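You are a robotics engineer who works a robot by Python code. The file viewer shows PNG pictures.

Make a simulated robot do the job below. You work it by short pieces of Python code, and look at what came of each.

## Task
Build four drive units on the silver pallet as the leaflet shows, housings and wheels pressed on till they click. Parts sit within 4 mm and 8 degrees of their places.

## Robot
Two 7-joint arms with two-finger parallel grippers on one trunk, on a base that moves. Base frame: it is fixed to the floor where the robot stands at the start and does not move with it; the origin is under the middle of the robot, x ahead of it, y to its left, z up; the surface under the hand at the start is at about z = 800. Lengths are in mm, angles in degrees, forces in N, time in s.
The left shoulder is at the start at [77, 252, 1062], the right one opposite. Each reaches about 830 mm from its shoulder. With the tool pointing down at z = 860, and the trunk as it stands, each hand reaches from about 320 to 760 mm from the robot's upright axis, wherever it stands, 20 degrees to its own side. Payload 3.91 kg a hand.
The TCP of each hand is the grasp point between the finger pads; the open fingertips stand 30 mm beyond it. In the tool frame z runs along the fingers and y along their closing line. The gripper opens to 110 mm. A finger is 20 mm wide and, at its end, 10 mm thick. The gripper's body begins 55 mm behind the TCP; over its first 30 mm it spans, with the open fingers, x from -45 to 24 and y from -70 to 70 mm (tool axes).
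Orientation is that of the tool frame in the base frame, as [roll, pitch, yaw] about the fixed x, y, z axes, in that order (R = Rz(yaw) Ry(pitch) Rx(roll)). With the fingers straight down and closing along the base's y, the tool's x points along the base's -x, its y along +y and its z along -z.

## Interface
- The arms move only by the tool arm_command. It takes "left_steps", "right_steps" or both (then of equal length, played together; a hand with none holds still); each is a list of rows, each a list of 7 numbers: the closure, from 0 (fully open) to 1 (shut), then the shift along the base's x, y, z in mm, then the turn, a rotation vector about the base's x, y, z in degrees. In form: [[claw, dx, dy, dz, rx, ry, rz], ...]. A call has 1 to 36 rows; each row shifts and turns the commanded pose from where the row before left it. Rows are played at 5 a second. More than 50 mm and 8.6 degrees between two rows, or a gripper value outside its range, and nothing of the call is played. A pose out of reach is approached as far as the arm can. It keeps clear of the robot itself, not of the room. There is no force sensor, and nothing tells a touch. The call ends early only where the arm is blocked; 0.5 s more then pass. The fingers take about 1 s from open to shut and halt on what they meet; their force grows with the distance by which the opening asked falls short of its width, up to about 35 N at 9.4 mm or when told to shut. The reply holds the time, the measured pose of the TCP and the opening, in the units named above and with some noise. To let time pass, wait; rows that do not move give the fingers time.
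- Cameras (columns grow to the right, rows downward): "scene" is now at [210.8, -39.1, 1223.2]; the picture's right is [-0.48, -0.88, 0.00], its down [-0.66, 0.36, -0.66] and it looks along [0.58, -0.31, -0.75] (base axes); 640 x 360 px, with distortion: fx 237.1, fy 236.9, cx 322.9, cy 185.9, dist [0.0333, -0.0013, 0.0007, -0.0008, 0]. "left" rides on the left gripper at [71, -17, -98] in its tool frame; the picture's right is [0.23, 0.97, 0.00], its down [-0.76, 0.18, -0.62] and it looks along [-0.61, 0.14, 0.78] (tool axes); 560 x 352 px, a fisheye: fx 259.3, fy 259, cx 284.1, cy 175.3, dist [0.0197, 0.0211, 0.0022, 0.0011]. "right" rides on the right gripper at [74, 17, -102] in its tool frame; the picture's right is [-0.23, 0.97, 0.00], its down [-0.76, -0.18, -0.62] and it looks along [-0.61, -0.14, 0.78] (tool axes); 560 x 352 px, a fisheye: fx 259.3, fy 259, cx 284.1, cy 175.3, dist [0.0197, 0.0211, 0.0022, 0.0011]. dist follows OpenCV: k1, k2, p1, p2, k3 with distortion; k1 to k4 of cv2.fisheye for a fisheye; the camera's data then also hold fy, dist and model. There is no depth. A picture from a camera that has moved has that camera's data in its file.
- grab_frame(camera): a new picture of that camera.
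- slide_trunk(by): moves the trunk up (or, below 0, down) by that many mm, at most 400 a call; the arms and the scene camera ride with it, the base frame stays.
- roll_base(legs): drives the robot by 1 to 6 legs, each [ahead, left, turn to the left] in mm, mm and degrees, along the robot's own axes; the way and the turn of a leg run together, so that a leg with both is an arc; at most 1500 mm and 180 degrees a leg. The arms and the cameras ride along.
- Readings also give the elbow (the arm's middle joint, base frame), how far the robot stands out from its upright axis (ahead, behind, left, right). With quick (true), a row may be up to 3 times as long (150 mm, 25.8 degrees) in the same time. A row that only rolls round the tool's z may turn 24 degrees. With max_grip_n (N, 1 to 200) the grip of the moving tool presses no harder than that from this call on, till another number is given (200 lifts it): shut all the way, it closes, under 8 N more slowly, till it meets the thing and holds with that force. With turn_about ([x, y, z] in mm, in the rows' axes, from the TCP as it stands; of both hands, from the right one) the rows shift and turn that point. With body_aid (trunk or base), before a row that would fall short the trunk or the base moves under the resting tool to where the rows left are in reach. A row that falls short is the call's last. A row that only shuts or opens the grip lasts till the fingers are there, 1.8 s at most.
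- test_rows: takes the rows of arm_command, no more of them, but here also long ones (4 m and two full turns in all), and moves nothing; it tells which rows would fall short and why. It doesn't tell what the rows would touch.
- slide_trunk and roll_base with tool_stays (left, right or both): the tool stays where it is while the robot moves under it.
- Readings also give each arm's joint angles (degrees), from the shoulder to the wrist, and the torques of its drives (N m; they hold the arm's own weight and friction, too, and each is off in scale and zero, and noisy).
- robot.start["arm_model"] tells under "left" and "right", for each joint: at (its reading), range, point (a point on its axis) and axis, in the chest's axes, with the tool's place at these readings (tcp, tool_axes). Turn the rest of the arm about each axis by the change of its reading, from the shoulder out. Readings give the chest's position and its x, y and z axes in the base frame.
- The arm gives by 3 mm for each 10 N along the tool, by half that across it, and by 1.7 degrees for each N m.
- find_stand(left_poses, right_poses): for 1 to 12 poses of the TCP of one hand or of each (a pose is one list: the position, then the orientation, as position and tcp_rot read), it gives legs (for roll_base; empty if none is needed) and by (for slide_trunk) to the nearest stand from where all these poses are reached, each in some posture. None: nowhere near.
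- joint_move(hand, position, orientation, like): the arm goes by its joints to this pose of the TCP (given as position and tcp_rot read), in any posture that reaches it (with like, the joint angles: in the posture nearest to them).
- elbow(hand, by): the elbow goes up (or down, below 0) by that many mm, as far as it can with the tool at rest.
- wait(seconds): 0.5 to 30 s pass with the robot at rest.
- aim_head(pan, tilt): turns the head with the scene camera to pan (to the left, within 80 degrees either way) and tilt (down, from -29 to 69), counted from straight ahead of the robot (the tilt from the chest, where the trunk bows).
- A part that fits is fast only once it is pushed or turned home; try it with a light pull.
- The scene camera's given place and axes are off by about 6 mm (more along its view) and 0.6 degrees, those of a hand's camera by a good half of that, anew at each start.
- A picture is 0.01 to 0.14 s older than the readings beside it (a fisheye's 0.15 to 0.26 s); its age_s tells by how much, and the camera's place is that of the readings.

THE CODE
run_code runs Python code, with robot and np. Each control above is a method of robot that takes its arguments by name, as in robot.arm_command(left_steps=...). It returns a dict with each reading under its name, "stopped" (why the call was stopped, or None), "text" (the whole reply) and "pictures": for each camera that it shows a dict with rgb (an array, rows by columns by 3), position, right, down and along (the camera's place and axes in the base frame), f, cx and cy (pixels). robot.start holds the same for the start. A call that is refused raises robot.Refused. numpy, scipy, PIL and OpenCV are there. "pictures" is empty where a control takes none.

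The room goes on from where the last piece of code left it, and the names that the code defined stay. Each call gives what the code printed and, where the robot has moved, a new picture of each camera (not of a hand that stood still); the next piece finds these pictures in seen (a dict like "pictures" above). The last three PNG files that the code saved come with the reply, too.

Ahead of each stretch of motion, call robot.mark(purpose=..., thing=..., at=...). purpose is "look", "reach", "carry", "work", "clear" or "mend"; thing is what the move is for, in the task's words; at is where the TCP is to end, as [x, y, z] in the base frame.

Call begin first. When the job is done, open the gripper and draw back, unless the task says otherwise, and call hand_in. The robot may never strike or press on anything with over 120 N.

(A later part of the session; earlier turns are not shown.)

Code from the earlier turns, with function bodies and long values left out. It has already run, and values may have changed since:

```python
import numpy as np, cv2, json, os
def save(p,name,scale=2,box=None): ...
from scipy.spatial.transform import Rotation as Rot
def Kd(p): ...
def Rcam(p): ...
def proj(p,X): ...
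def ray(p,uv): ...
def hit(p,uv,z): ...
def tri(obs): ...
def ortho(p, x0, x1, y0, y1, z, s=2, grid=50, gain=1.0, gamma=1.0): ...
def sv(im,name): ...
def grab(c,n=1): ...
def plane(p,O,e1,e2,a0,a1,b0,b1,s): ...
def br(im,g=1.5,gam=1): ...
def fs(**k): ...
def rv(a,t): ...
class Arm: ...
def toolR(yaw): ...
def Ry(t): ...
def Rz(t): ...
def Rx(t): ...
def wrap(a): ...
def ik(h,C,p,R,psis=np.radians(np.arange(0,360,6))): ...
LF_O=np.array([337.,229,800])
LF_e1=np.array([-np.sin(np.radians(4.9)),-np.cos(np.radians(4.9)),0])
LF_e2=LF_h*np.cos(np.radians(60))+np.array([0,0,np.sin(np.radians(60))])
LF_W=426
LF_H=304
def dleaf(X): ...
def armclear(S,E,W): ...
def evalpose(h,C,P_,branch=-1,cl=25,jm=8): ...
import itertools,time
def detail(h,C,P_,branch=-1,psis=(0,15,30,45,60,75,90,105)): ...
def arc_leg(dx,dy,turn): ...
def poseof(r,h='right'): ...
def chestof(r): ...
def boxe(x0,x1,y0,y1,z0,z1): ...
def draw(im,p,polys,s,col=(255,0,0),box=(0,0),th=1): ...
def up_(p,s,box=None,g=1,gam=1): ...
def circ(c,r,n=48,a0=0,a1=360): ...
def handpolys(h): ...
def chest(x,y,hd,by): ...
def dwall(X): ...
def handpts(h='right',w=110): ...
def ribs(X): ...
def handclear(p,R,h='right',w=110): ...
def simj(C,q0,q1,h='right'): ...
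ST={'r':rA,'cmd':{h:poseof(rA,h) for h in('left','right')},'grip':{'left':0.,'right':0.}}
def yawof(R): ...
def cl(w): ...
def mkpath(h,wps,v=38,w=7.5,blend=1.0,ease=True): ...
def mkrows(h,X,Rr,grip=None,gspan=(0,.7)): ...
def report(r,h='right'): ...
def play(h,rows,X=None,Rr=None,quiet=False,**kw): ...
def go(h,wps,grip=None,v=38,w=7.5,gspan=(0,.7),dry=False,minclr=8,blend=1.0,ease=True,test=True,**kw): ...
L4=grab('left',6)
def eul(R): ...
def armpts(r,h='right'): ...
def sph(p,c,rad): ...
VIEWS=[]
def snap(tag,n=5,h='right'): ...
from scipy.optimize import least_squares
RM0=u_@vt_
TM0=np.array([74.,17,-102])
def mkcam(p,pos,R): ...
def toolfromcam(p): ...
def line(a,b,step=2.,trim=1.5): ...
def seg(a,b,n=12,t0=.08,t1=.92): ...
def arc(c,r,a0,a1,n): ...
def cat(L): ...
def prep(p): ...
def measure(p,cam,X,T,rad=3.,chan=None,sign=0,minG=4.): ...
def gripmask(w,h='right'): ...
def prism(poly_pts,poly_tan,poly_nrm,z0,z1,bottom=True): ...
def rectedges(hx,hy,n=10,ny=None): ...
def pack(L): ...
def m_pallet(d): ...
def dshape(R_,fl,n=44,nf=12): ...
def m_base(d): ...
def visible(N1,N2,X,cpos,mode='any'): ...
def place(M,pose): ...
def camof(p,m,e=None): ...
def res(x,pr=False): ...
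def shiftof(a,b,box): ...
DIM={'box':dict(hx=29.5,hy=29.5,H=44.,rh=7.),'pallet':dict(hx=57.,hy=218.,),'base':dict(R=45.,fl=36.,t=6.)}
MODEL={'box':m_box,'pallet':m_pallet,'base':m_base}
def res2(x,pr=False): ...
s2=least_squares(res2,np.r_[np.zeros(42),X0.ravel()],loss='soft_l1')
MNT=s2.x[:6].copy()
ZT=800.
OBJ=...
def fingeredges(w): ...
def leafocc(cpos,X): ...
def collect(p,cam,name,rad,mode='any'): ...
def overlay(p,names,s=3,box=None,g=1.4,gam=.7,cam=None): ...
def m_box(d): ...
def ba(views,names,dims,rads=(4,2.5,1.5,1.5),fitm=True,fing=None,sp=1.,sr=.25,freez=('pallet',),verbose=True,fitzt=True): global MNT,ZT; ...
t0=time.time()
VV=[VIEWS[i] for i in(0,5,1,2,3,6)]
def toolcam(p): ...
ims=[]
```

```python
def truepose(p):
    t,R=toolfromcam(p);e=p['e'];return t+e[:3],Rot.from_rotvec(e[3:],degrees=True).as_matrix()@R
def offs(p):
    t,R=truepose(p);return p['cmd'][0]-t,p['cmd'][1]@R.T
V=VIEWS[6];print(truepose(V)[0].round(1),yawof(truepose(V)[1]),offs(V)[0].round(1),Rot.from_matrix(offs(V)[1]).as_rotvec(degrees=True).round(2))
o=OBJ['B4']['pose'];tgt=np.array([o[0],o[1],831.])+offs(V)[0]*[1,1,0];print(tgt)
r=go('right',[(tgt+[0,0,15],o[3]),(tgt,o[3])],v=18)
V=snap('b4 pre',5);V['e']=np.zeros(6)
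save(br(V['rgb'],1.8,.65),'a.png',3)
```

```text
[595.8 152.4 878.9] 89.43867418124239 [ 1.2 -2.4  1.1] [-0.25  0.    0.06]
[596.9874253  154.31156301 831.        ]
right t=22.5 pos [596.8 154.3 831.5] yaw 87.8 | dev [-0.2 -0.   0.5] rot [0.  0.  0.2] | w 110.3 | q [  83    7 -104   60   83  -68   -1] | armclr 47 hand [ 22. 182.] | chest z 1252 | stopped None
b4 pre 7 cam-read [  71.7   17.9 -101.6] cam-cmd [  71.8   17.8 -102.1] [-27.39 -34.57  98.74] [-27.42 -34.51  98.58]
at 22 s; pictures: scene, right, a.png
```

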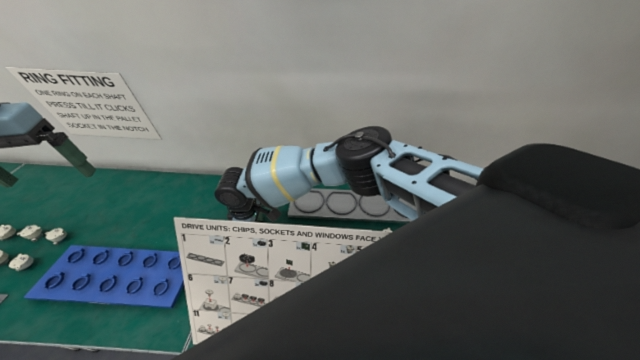

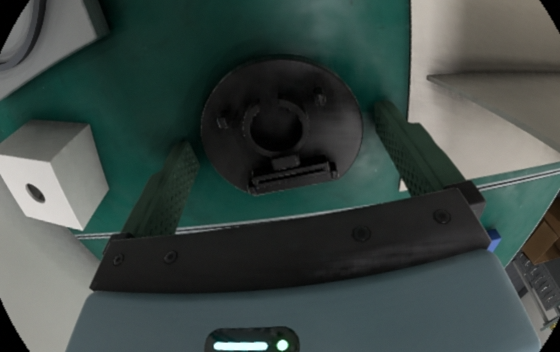

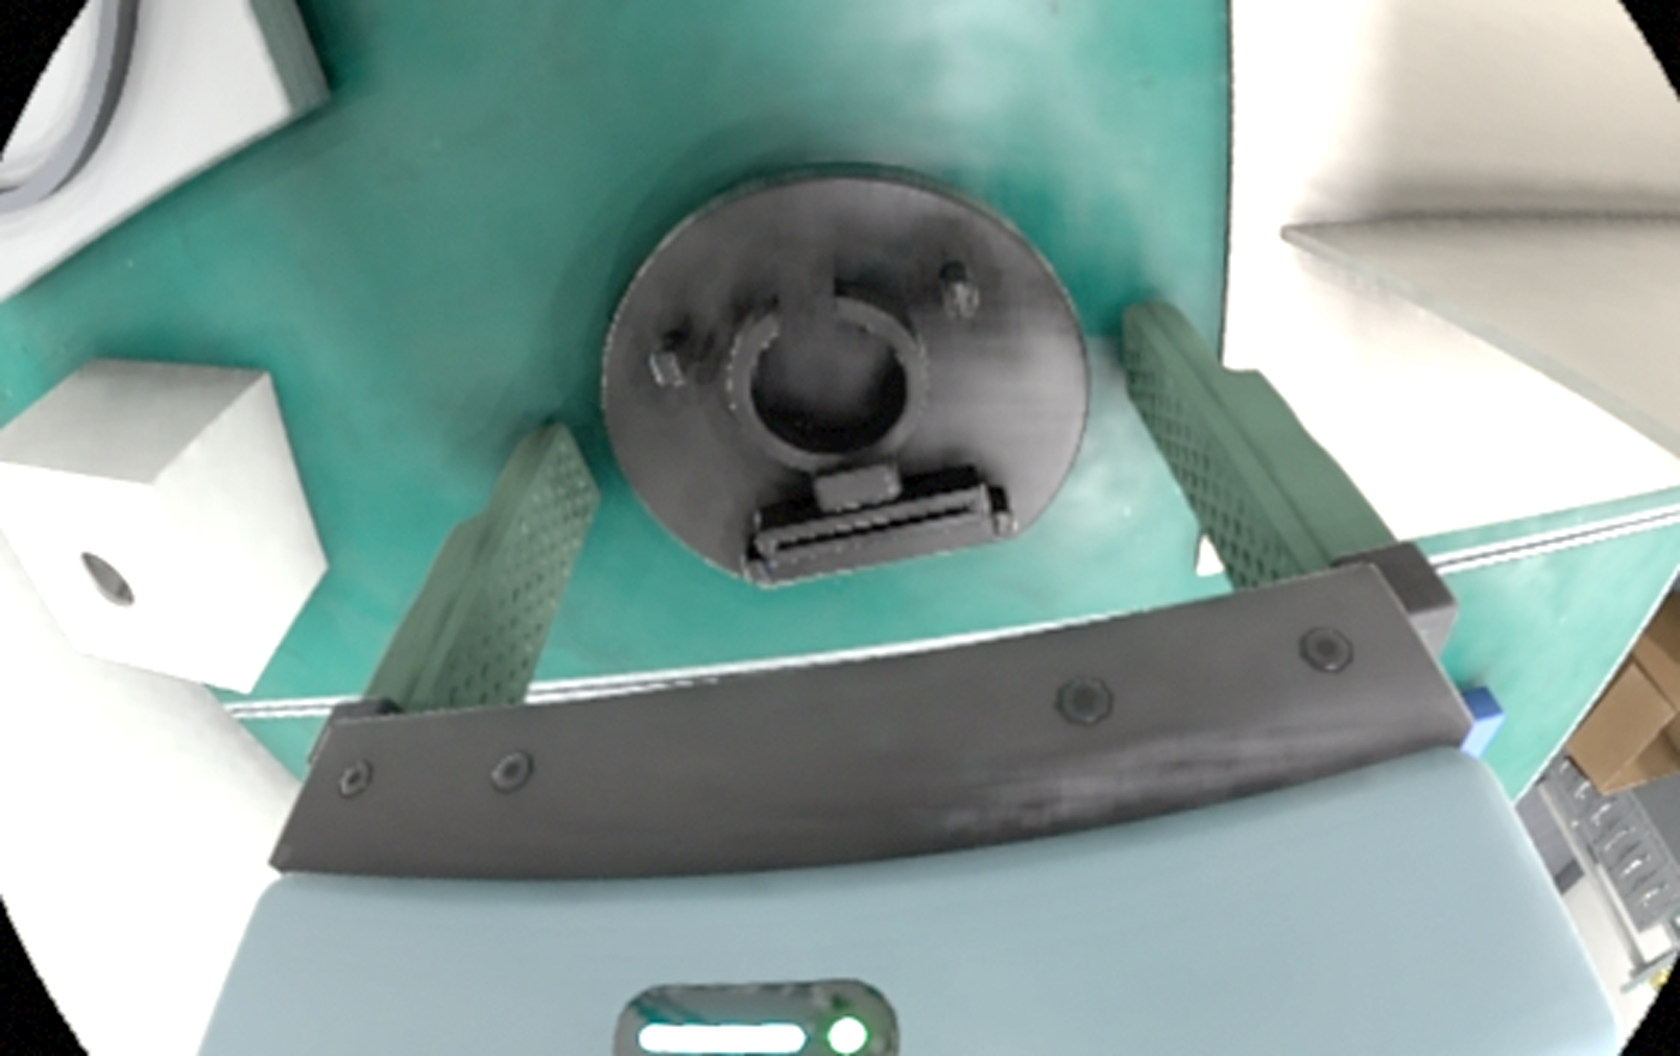

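```python
def locate(p,names,rads=(4,2.5,1.5),sp=1.,sr=.25,pr=True):
    # pose error of one view from objects of known place
    p.setdefault('e',np.zeros(6))
    for rad in rads:
        cam=camof(p,MNT,p['e']);Xs=[];U=[];N=[]
        for nm in names:
            k,uv,n=collect(p,cam,nm,rad);o=OBJ[nm];Xs.append(place(MODEL[o['kind']](DIM[o['kind']]),o['pose'])[0][k]);U.append(uv);N.append(n)
        X,U,N=map(np.concatenate,(Xs,U,N))
        rr=lambda e:((proj(camof(p,MNT,e),X)-U)*N).sum(1)
        rob=lambda r,c:np.sign(r)*c*np.sqrt(np.log1p((r/c)**2))
        s=least_squares(lambda e:np.r_[rob(rr(e),.4)/.5,e[:3]/sp,e[3:]/sr],p['e'],method='lm');p['e']=s.x
    if pr: print(p['tag'],'e',p['e'].round(2),'n',len(X),'res %.2f'%(np.median(np.abs(rr(s.x)))*1.48),'true',truepose(p)[0].round(1),'cmd-true',offs(p)[0].round(1),Rot.from_matrix(offs(p)[1]).as_rotvec(degrees=True).round(2))
locate(V,['B4','H4','pallet'])
t,R=truepose(V);print('base in tool',((OBJ['B4']['pose'][:3]+[0,0,DIM['base']['t']]-t)@R).round(1))
def partview(p,pose,z,half=48,s=10,g=2.4,gam=.75,grid=10,cam=None):
    # top view in the part's own axes: up = part x (its back), right = part -y
    cam=cam or camof(p,MNT,p['e']);R=Rz(np.radians(pose[3]));O=np.array([pose[0],pose[1],z])
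    im=br(plane(cam,O,-R[:,1],R[:,0],-half,half,-half,half,s),g,gam);ov=im.copy()
    for a in np.arange(-int(half/grid)*grid,half,grid):
        c=int((half-a)*s);cv2.line(ov,(0,c),(2000,c),(255,255,0),1);cv2.line(ov,(c,0),(c,2000),(255,255,0),1)
        for m in(im,ov):cv2.putText(m,str(a),(2,c-2),0,.45,(255,255,0),1);cv2.putText(m,str(a),(c+2,12),0,.45,(255,255,0),1)
    return cv2.addWeighted(im,.75,ov,.25,0)
o=OBJ['B4']['pose']
sv(np.hstack([partview(V,o,806,s=9),partview(VIEWS[6],o,806,s=9)]),'a.png')
sv(np.hstack([partview(V,o,814,s=9),partview(VIEWS[6],o,814,s=9)]),'b.png')
```

```text
b4 pre e [ 0.23  0.19 -2.15  0.22  0.12  0.08] n 121 res 0.27 true [596.3 156.9 829. ] cmd-true [ 0.7 -2.6  2. ] [-0.26 -0.07 -0.27]
base in tool [ 0.3  0.5 23. ]
at 22 s; pictures: a.png, b.png
```

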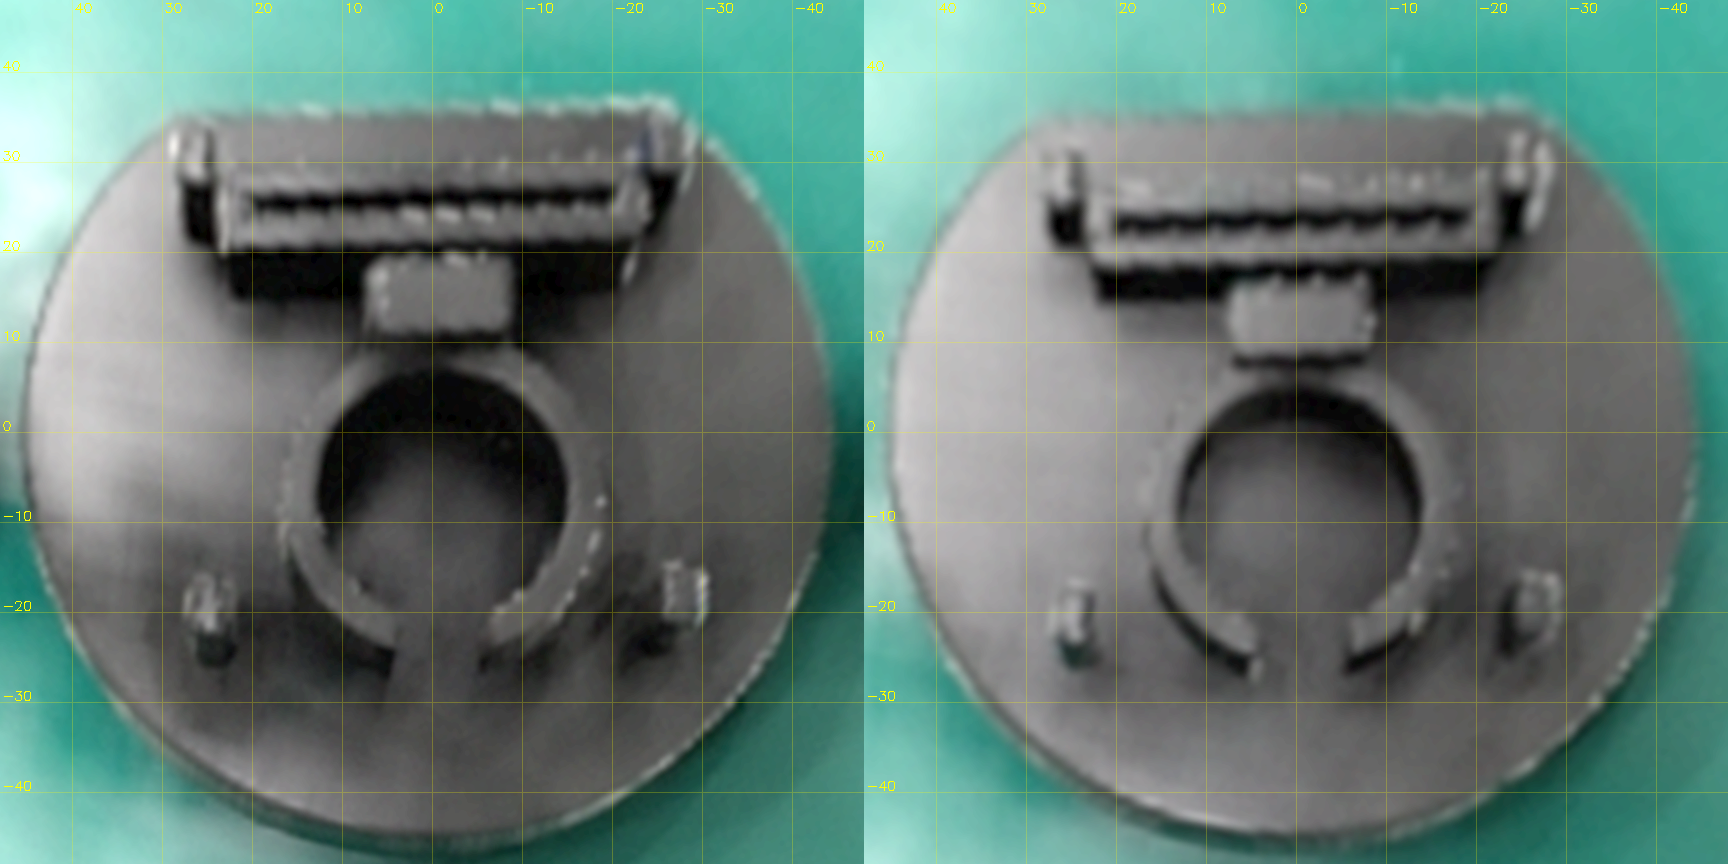

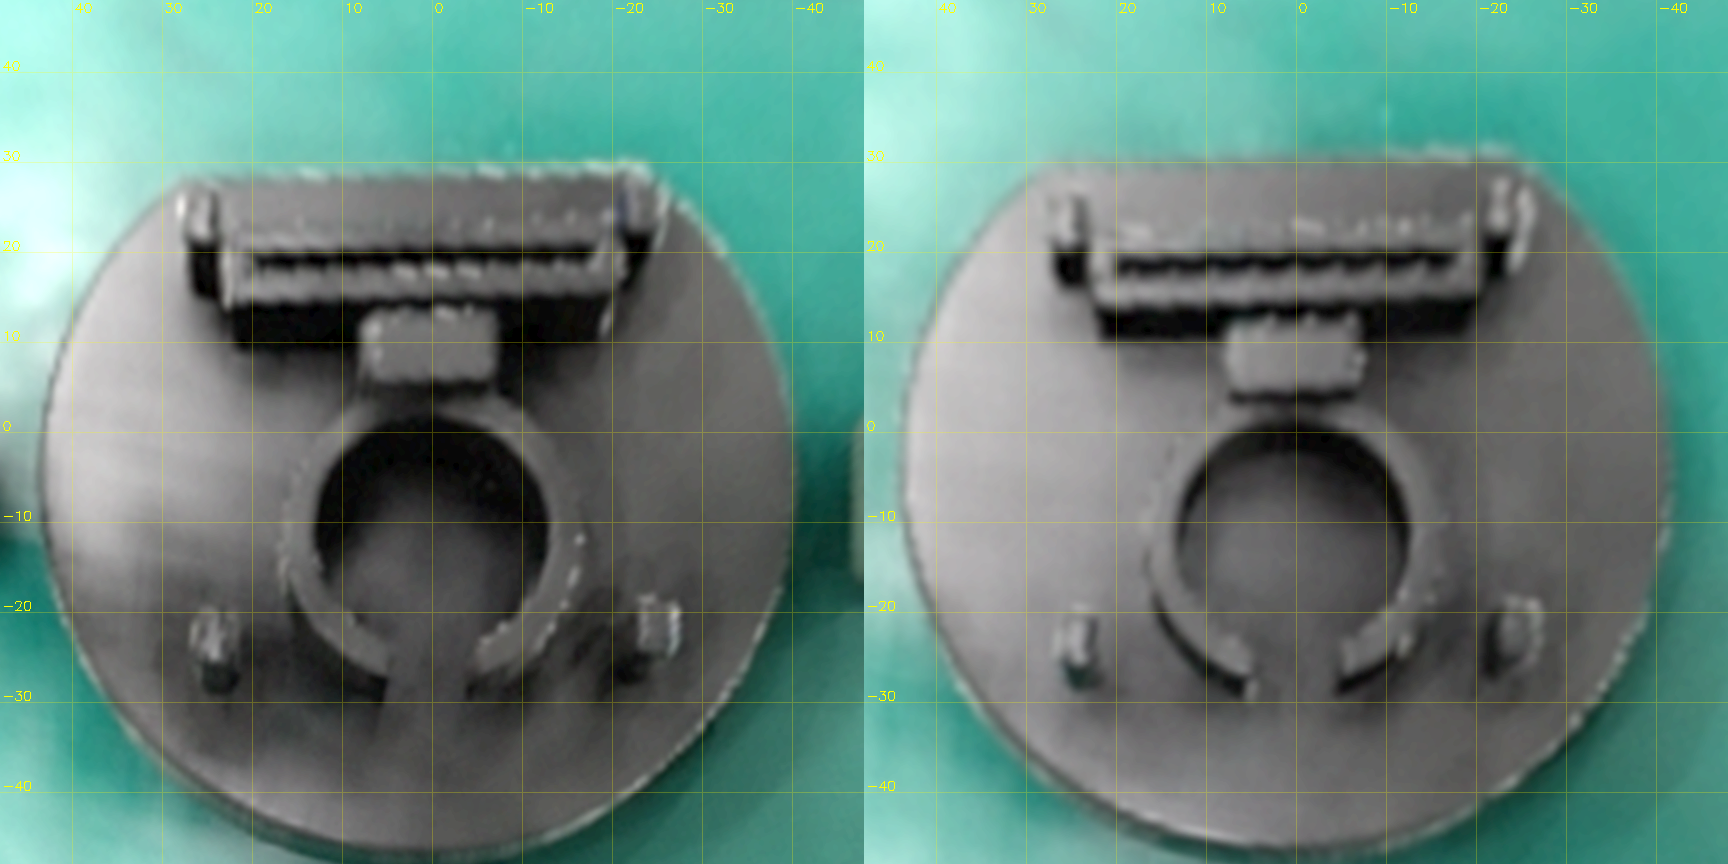

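```python
def grip(h,g,**kw): return play(h,[[g,0,0,0,0,0,0]],**kw)
r=grip('right',1.0,max_grip_n=30)
V=snap('b4 held',6);V['e']=VIEWS[7]['e'].copy()
def silprism(X,T,N,z0,z1):
    # outline only: the bottom edge where the side is seen, else the top edge
    Z=np.array([0,0,1.]);return [(X+Z*z0,T,N,N),(X+Z*z1,T,-N,-N)]
def visible(N1,N2,X,cpos,mode='any'):
    v=cpos-X;v/=np.linalg.norm(v,axis=1,keepdims=True);a=(N1*v).sum(1);b=(N2*v).sum(1);same=np.abs(N1-N2).sum(1)<1e-6
    return np.where(same,a>0,(np.maximum(a,b)>.05)&~((np.minimum(a,b)>-.02)&(np.minimum(a,b)<.12)))
def m_pallet(d):
    L=prism(*rectedges(d['hx'],d['hy'],14,50),0,0,bottom=False)
    for i in range(4):
        c=np.array([d['ox'],d['pitch']*(1.5-i),0])
        X,T,N=dshape(d['Ro'],d['Ro']-d['cut'],30,8);L+=silprism(X+c,T,N,0,d['hr'])
        X,T,N=dshape(d['Ri'],d['Ri']-d['cut'],30,8);L+=silprism(X+c,T,-N,0,d['hr'])
    return pack(L)
MODEL['pallet']=m_pallet;DIM['pallet'].update(ox=0.,pitch=106.5,Ro=49.5,Ri=46.5,cut=9.,hr=3.)
sv(overlay(VIEWS[3],['pallet'],8,(70,0,250,130),1.2,1),'a.png');sv(overlay(VIEWS[1],['pallet'],7,(190,0,420,130),1.2,1),'b.png')
save(br(V['rgb'],1.8,.65),'c.png',3)
```

```text
right t=23.5 pos [596.9 155.3 831. ] yaw 87.8 | dev [-0.1  1.   0. ] rot [ 0.1 -0.1  0.2] | w 88.2 | q [  83    7 -104   60   82  -68   -1] | armclr 46 hand [ 30. 185.] | chest z 1252 | stopped None
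b4 held 8 cam-read [  72.7   18.  -101.8] cam-cmd [  71.9   18.1 -101.6] [-27.37 -34.48  98.77] [-27.43 -34.58  98.56]
at 24 s; pictures: scene, right, a.png, b.png, c.png
```

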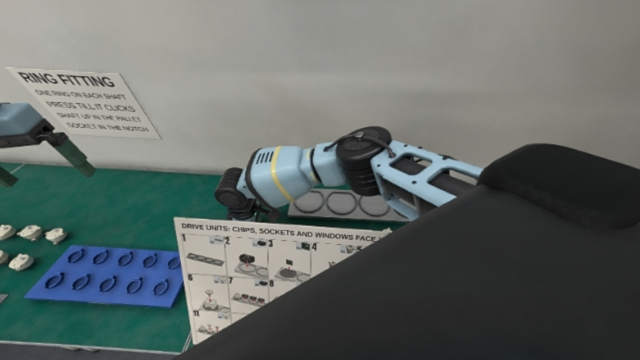

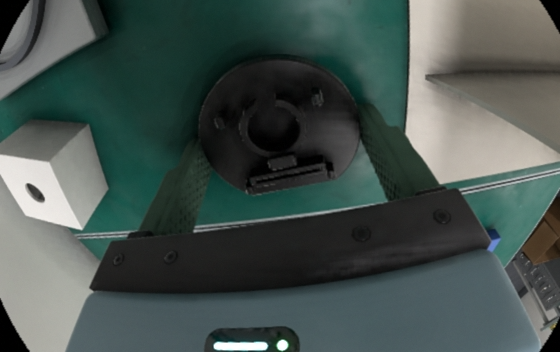

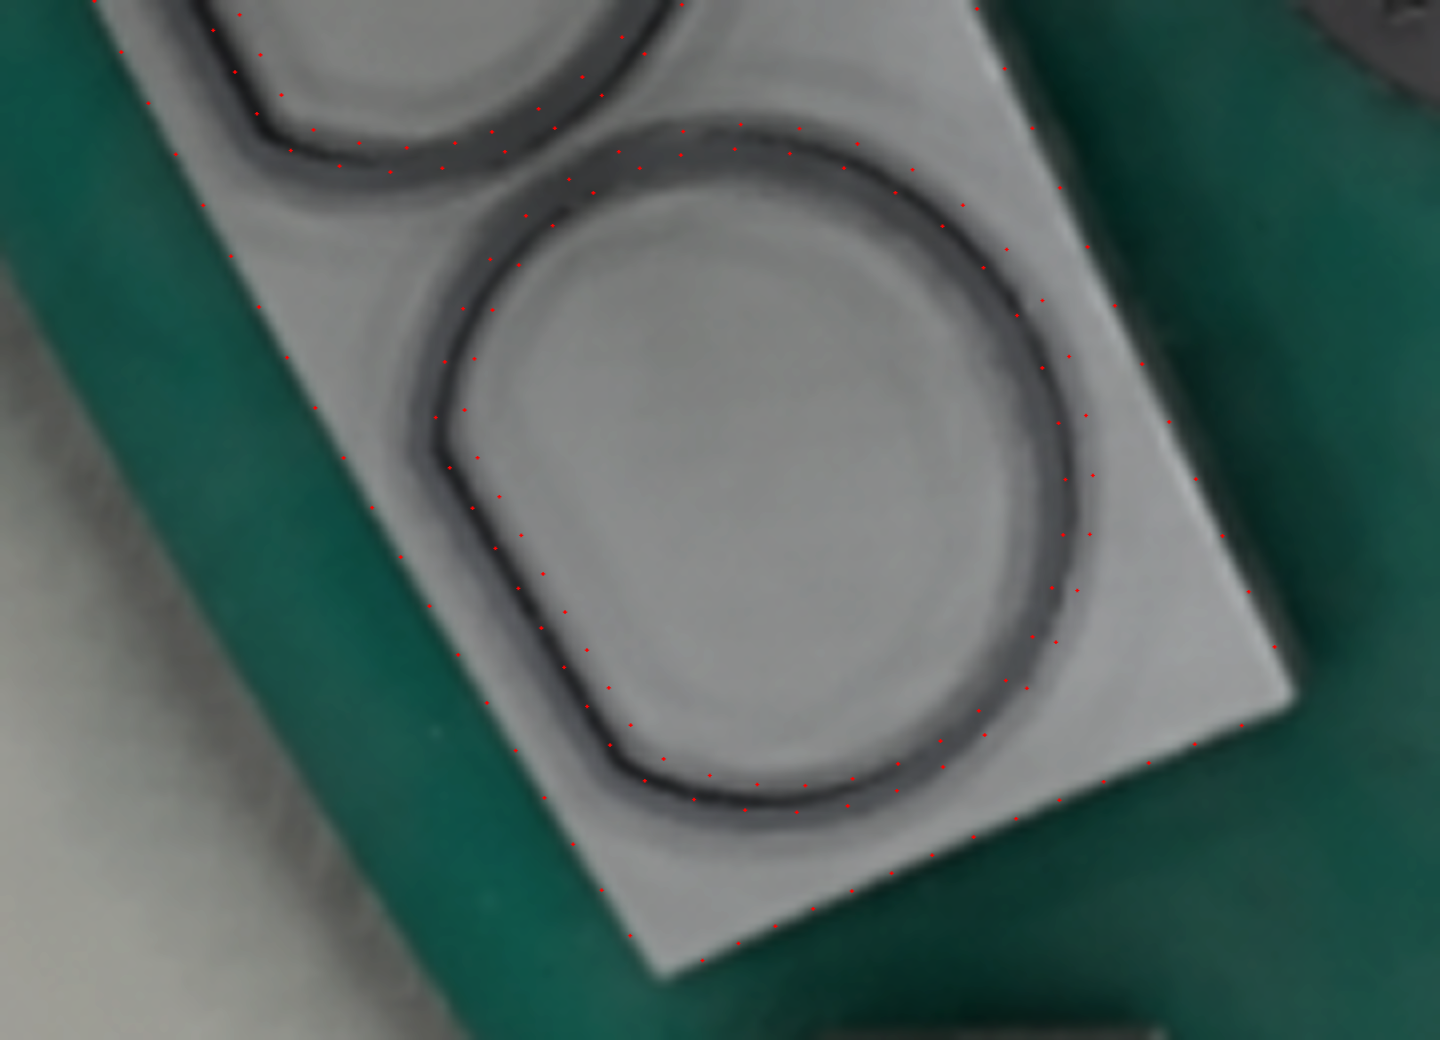

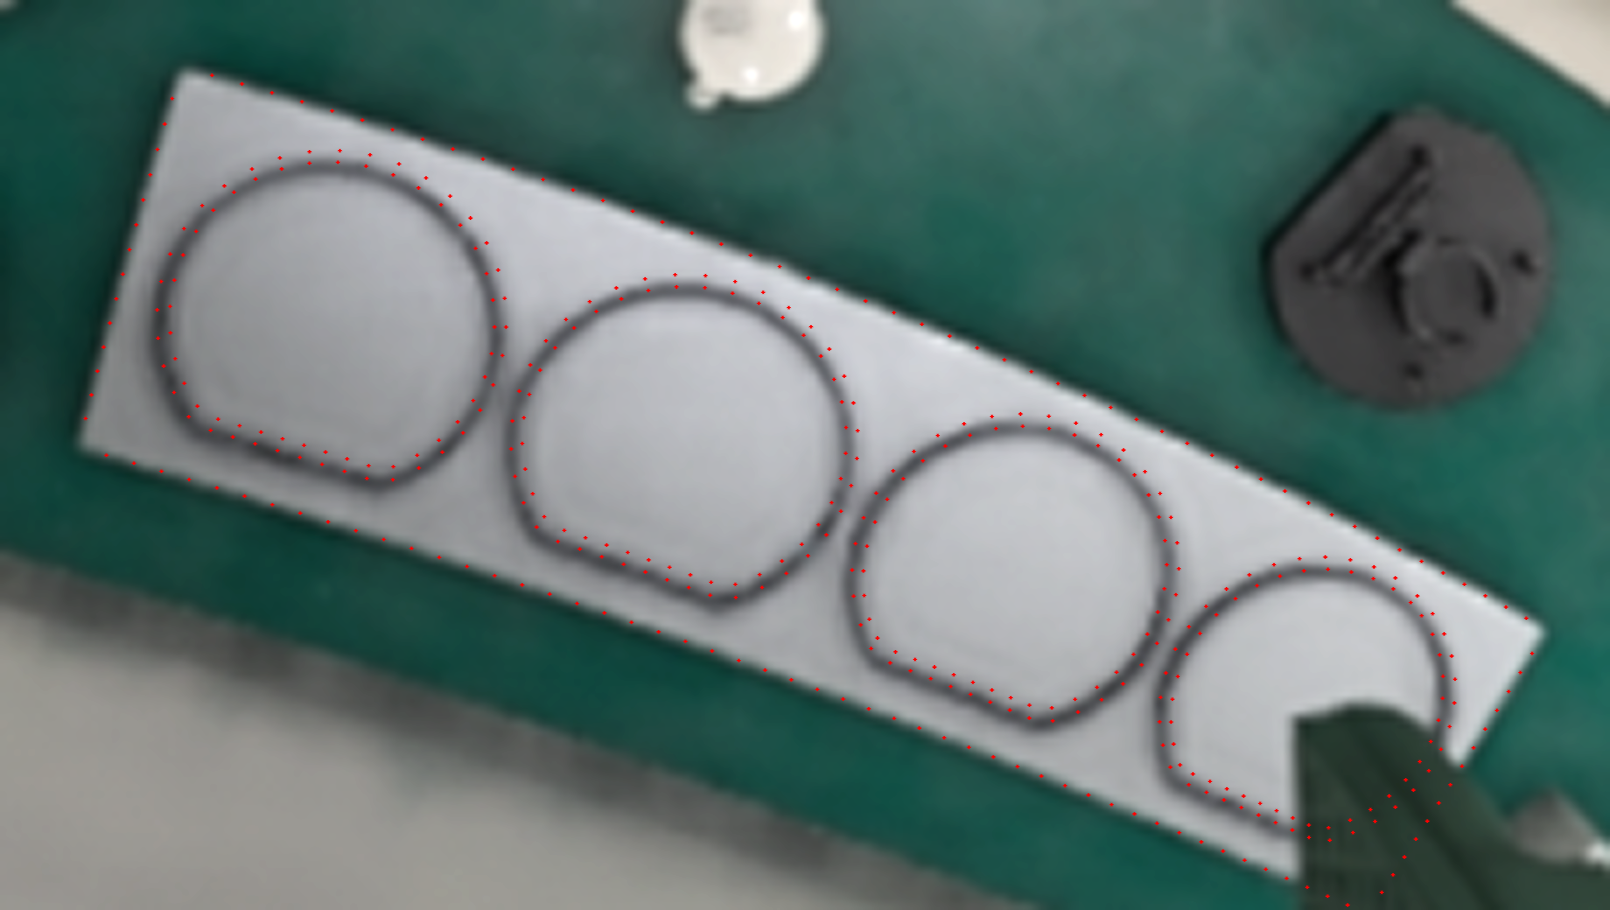

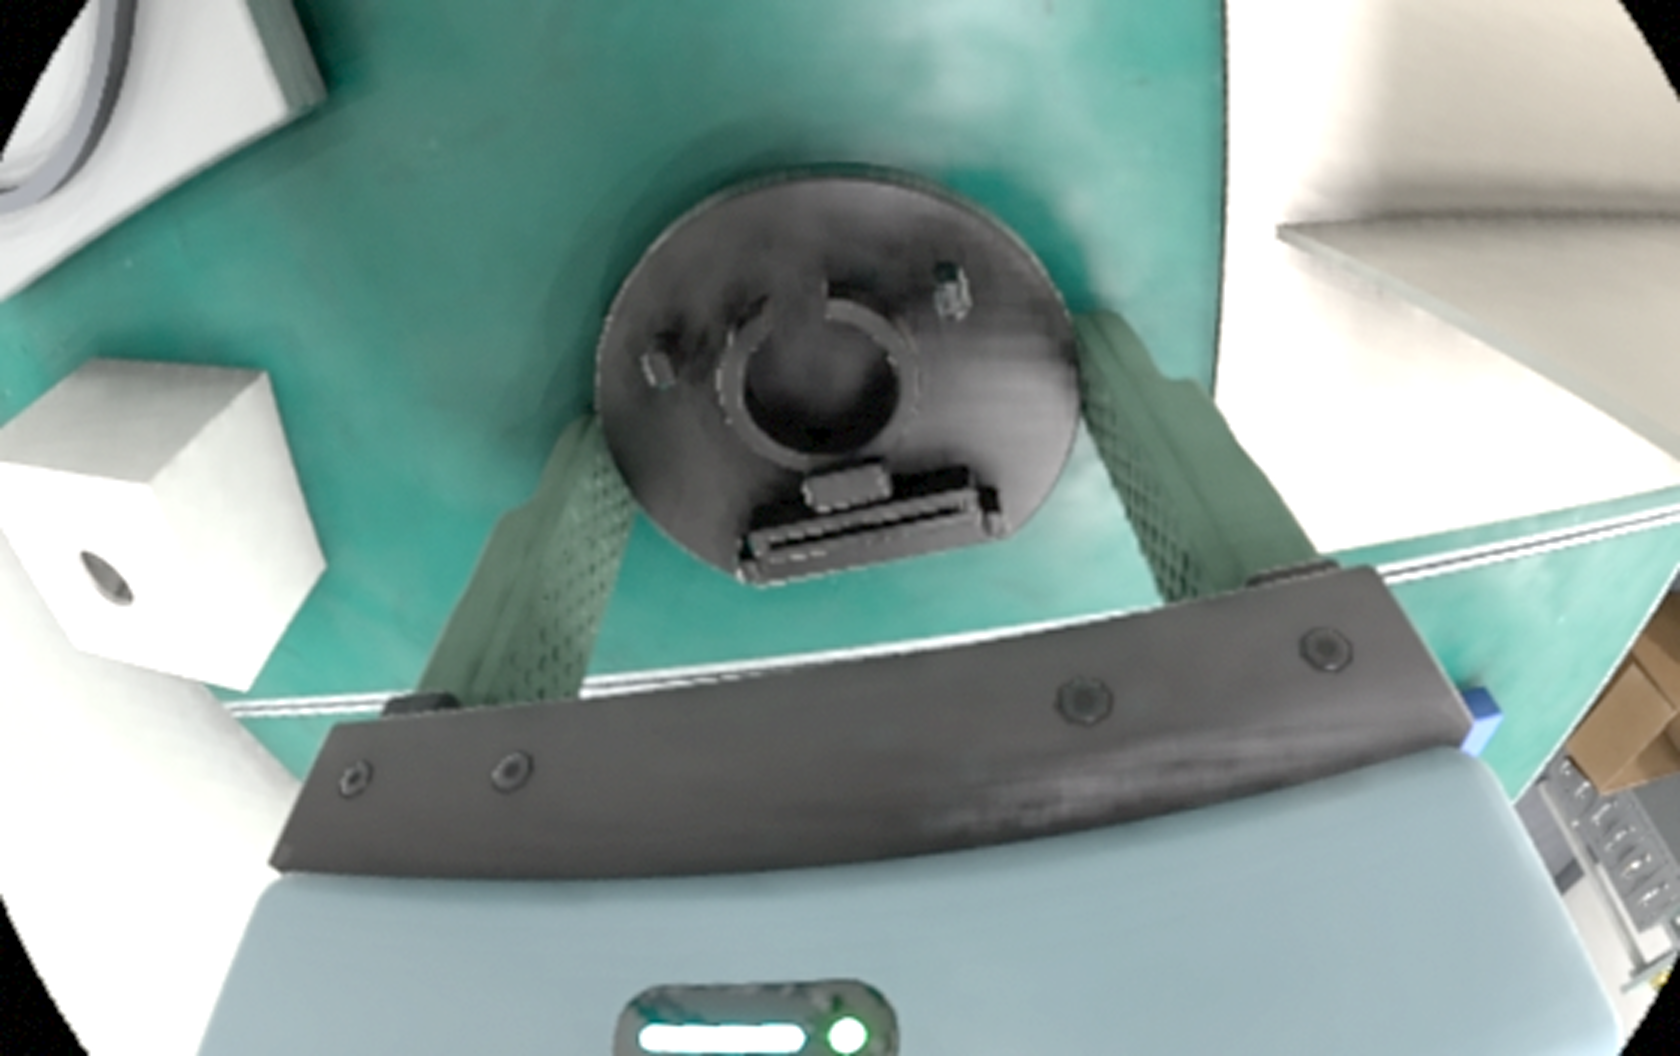

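```python
DIM['pallet'].update(ox=4.2)
def nest(i):
    o=OBJ['pallet']['pose'];d=DIM['pallet'];return np.r_[o[:3]+Rz(np.radians(o[3]))@np.array([d['ox'],d['pitch']*(1.5-i),0]),o[3]]
n0=nest(0);print(n0)
robot.mark(purpose="carry",thing="first base plate",at=[float(n0[0]),float(n0[1]),845])
p0=ST['cmd']['right'][0]
r=go('right',[(p0+[0,0,50],None),((n0[0],n0[1]-1,885),n0[3]-1.5),((n0[0],n0[1]-1,866),n0[3]-1.5)],v=30)
V=snap('b4 over nest',6);V['e']=np.zeros(6)
save(br(V['rgb'],1.5,.7),'a.png',3);sv(overlay(V,['pallet','H4']),'b.png')
```

```text
[723.4668653    4.69114645 809.819354    -3.80422089]
right t=27.2 pos [723.9   3.2 866.5] yaw -5.4 | dev [ 0.4 -0.5  0.5] rot [ 0.   0.2 -0.1] | w 88.2 | q [ 85  30 -99  68  84 -70  74] | armclr 85 hand [165.  62.] | chest z 1252 | stopped None
b4 over nest 9 cam-read [  75.    18.9 -101.6] cam-cmd [  74.1   18.5 -102.4] [-27.53 -34.4   98.73] [-27.33 -34.29  98.85]
at 27 s; pictures: scene, right, a.png, b.png
```

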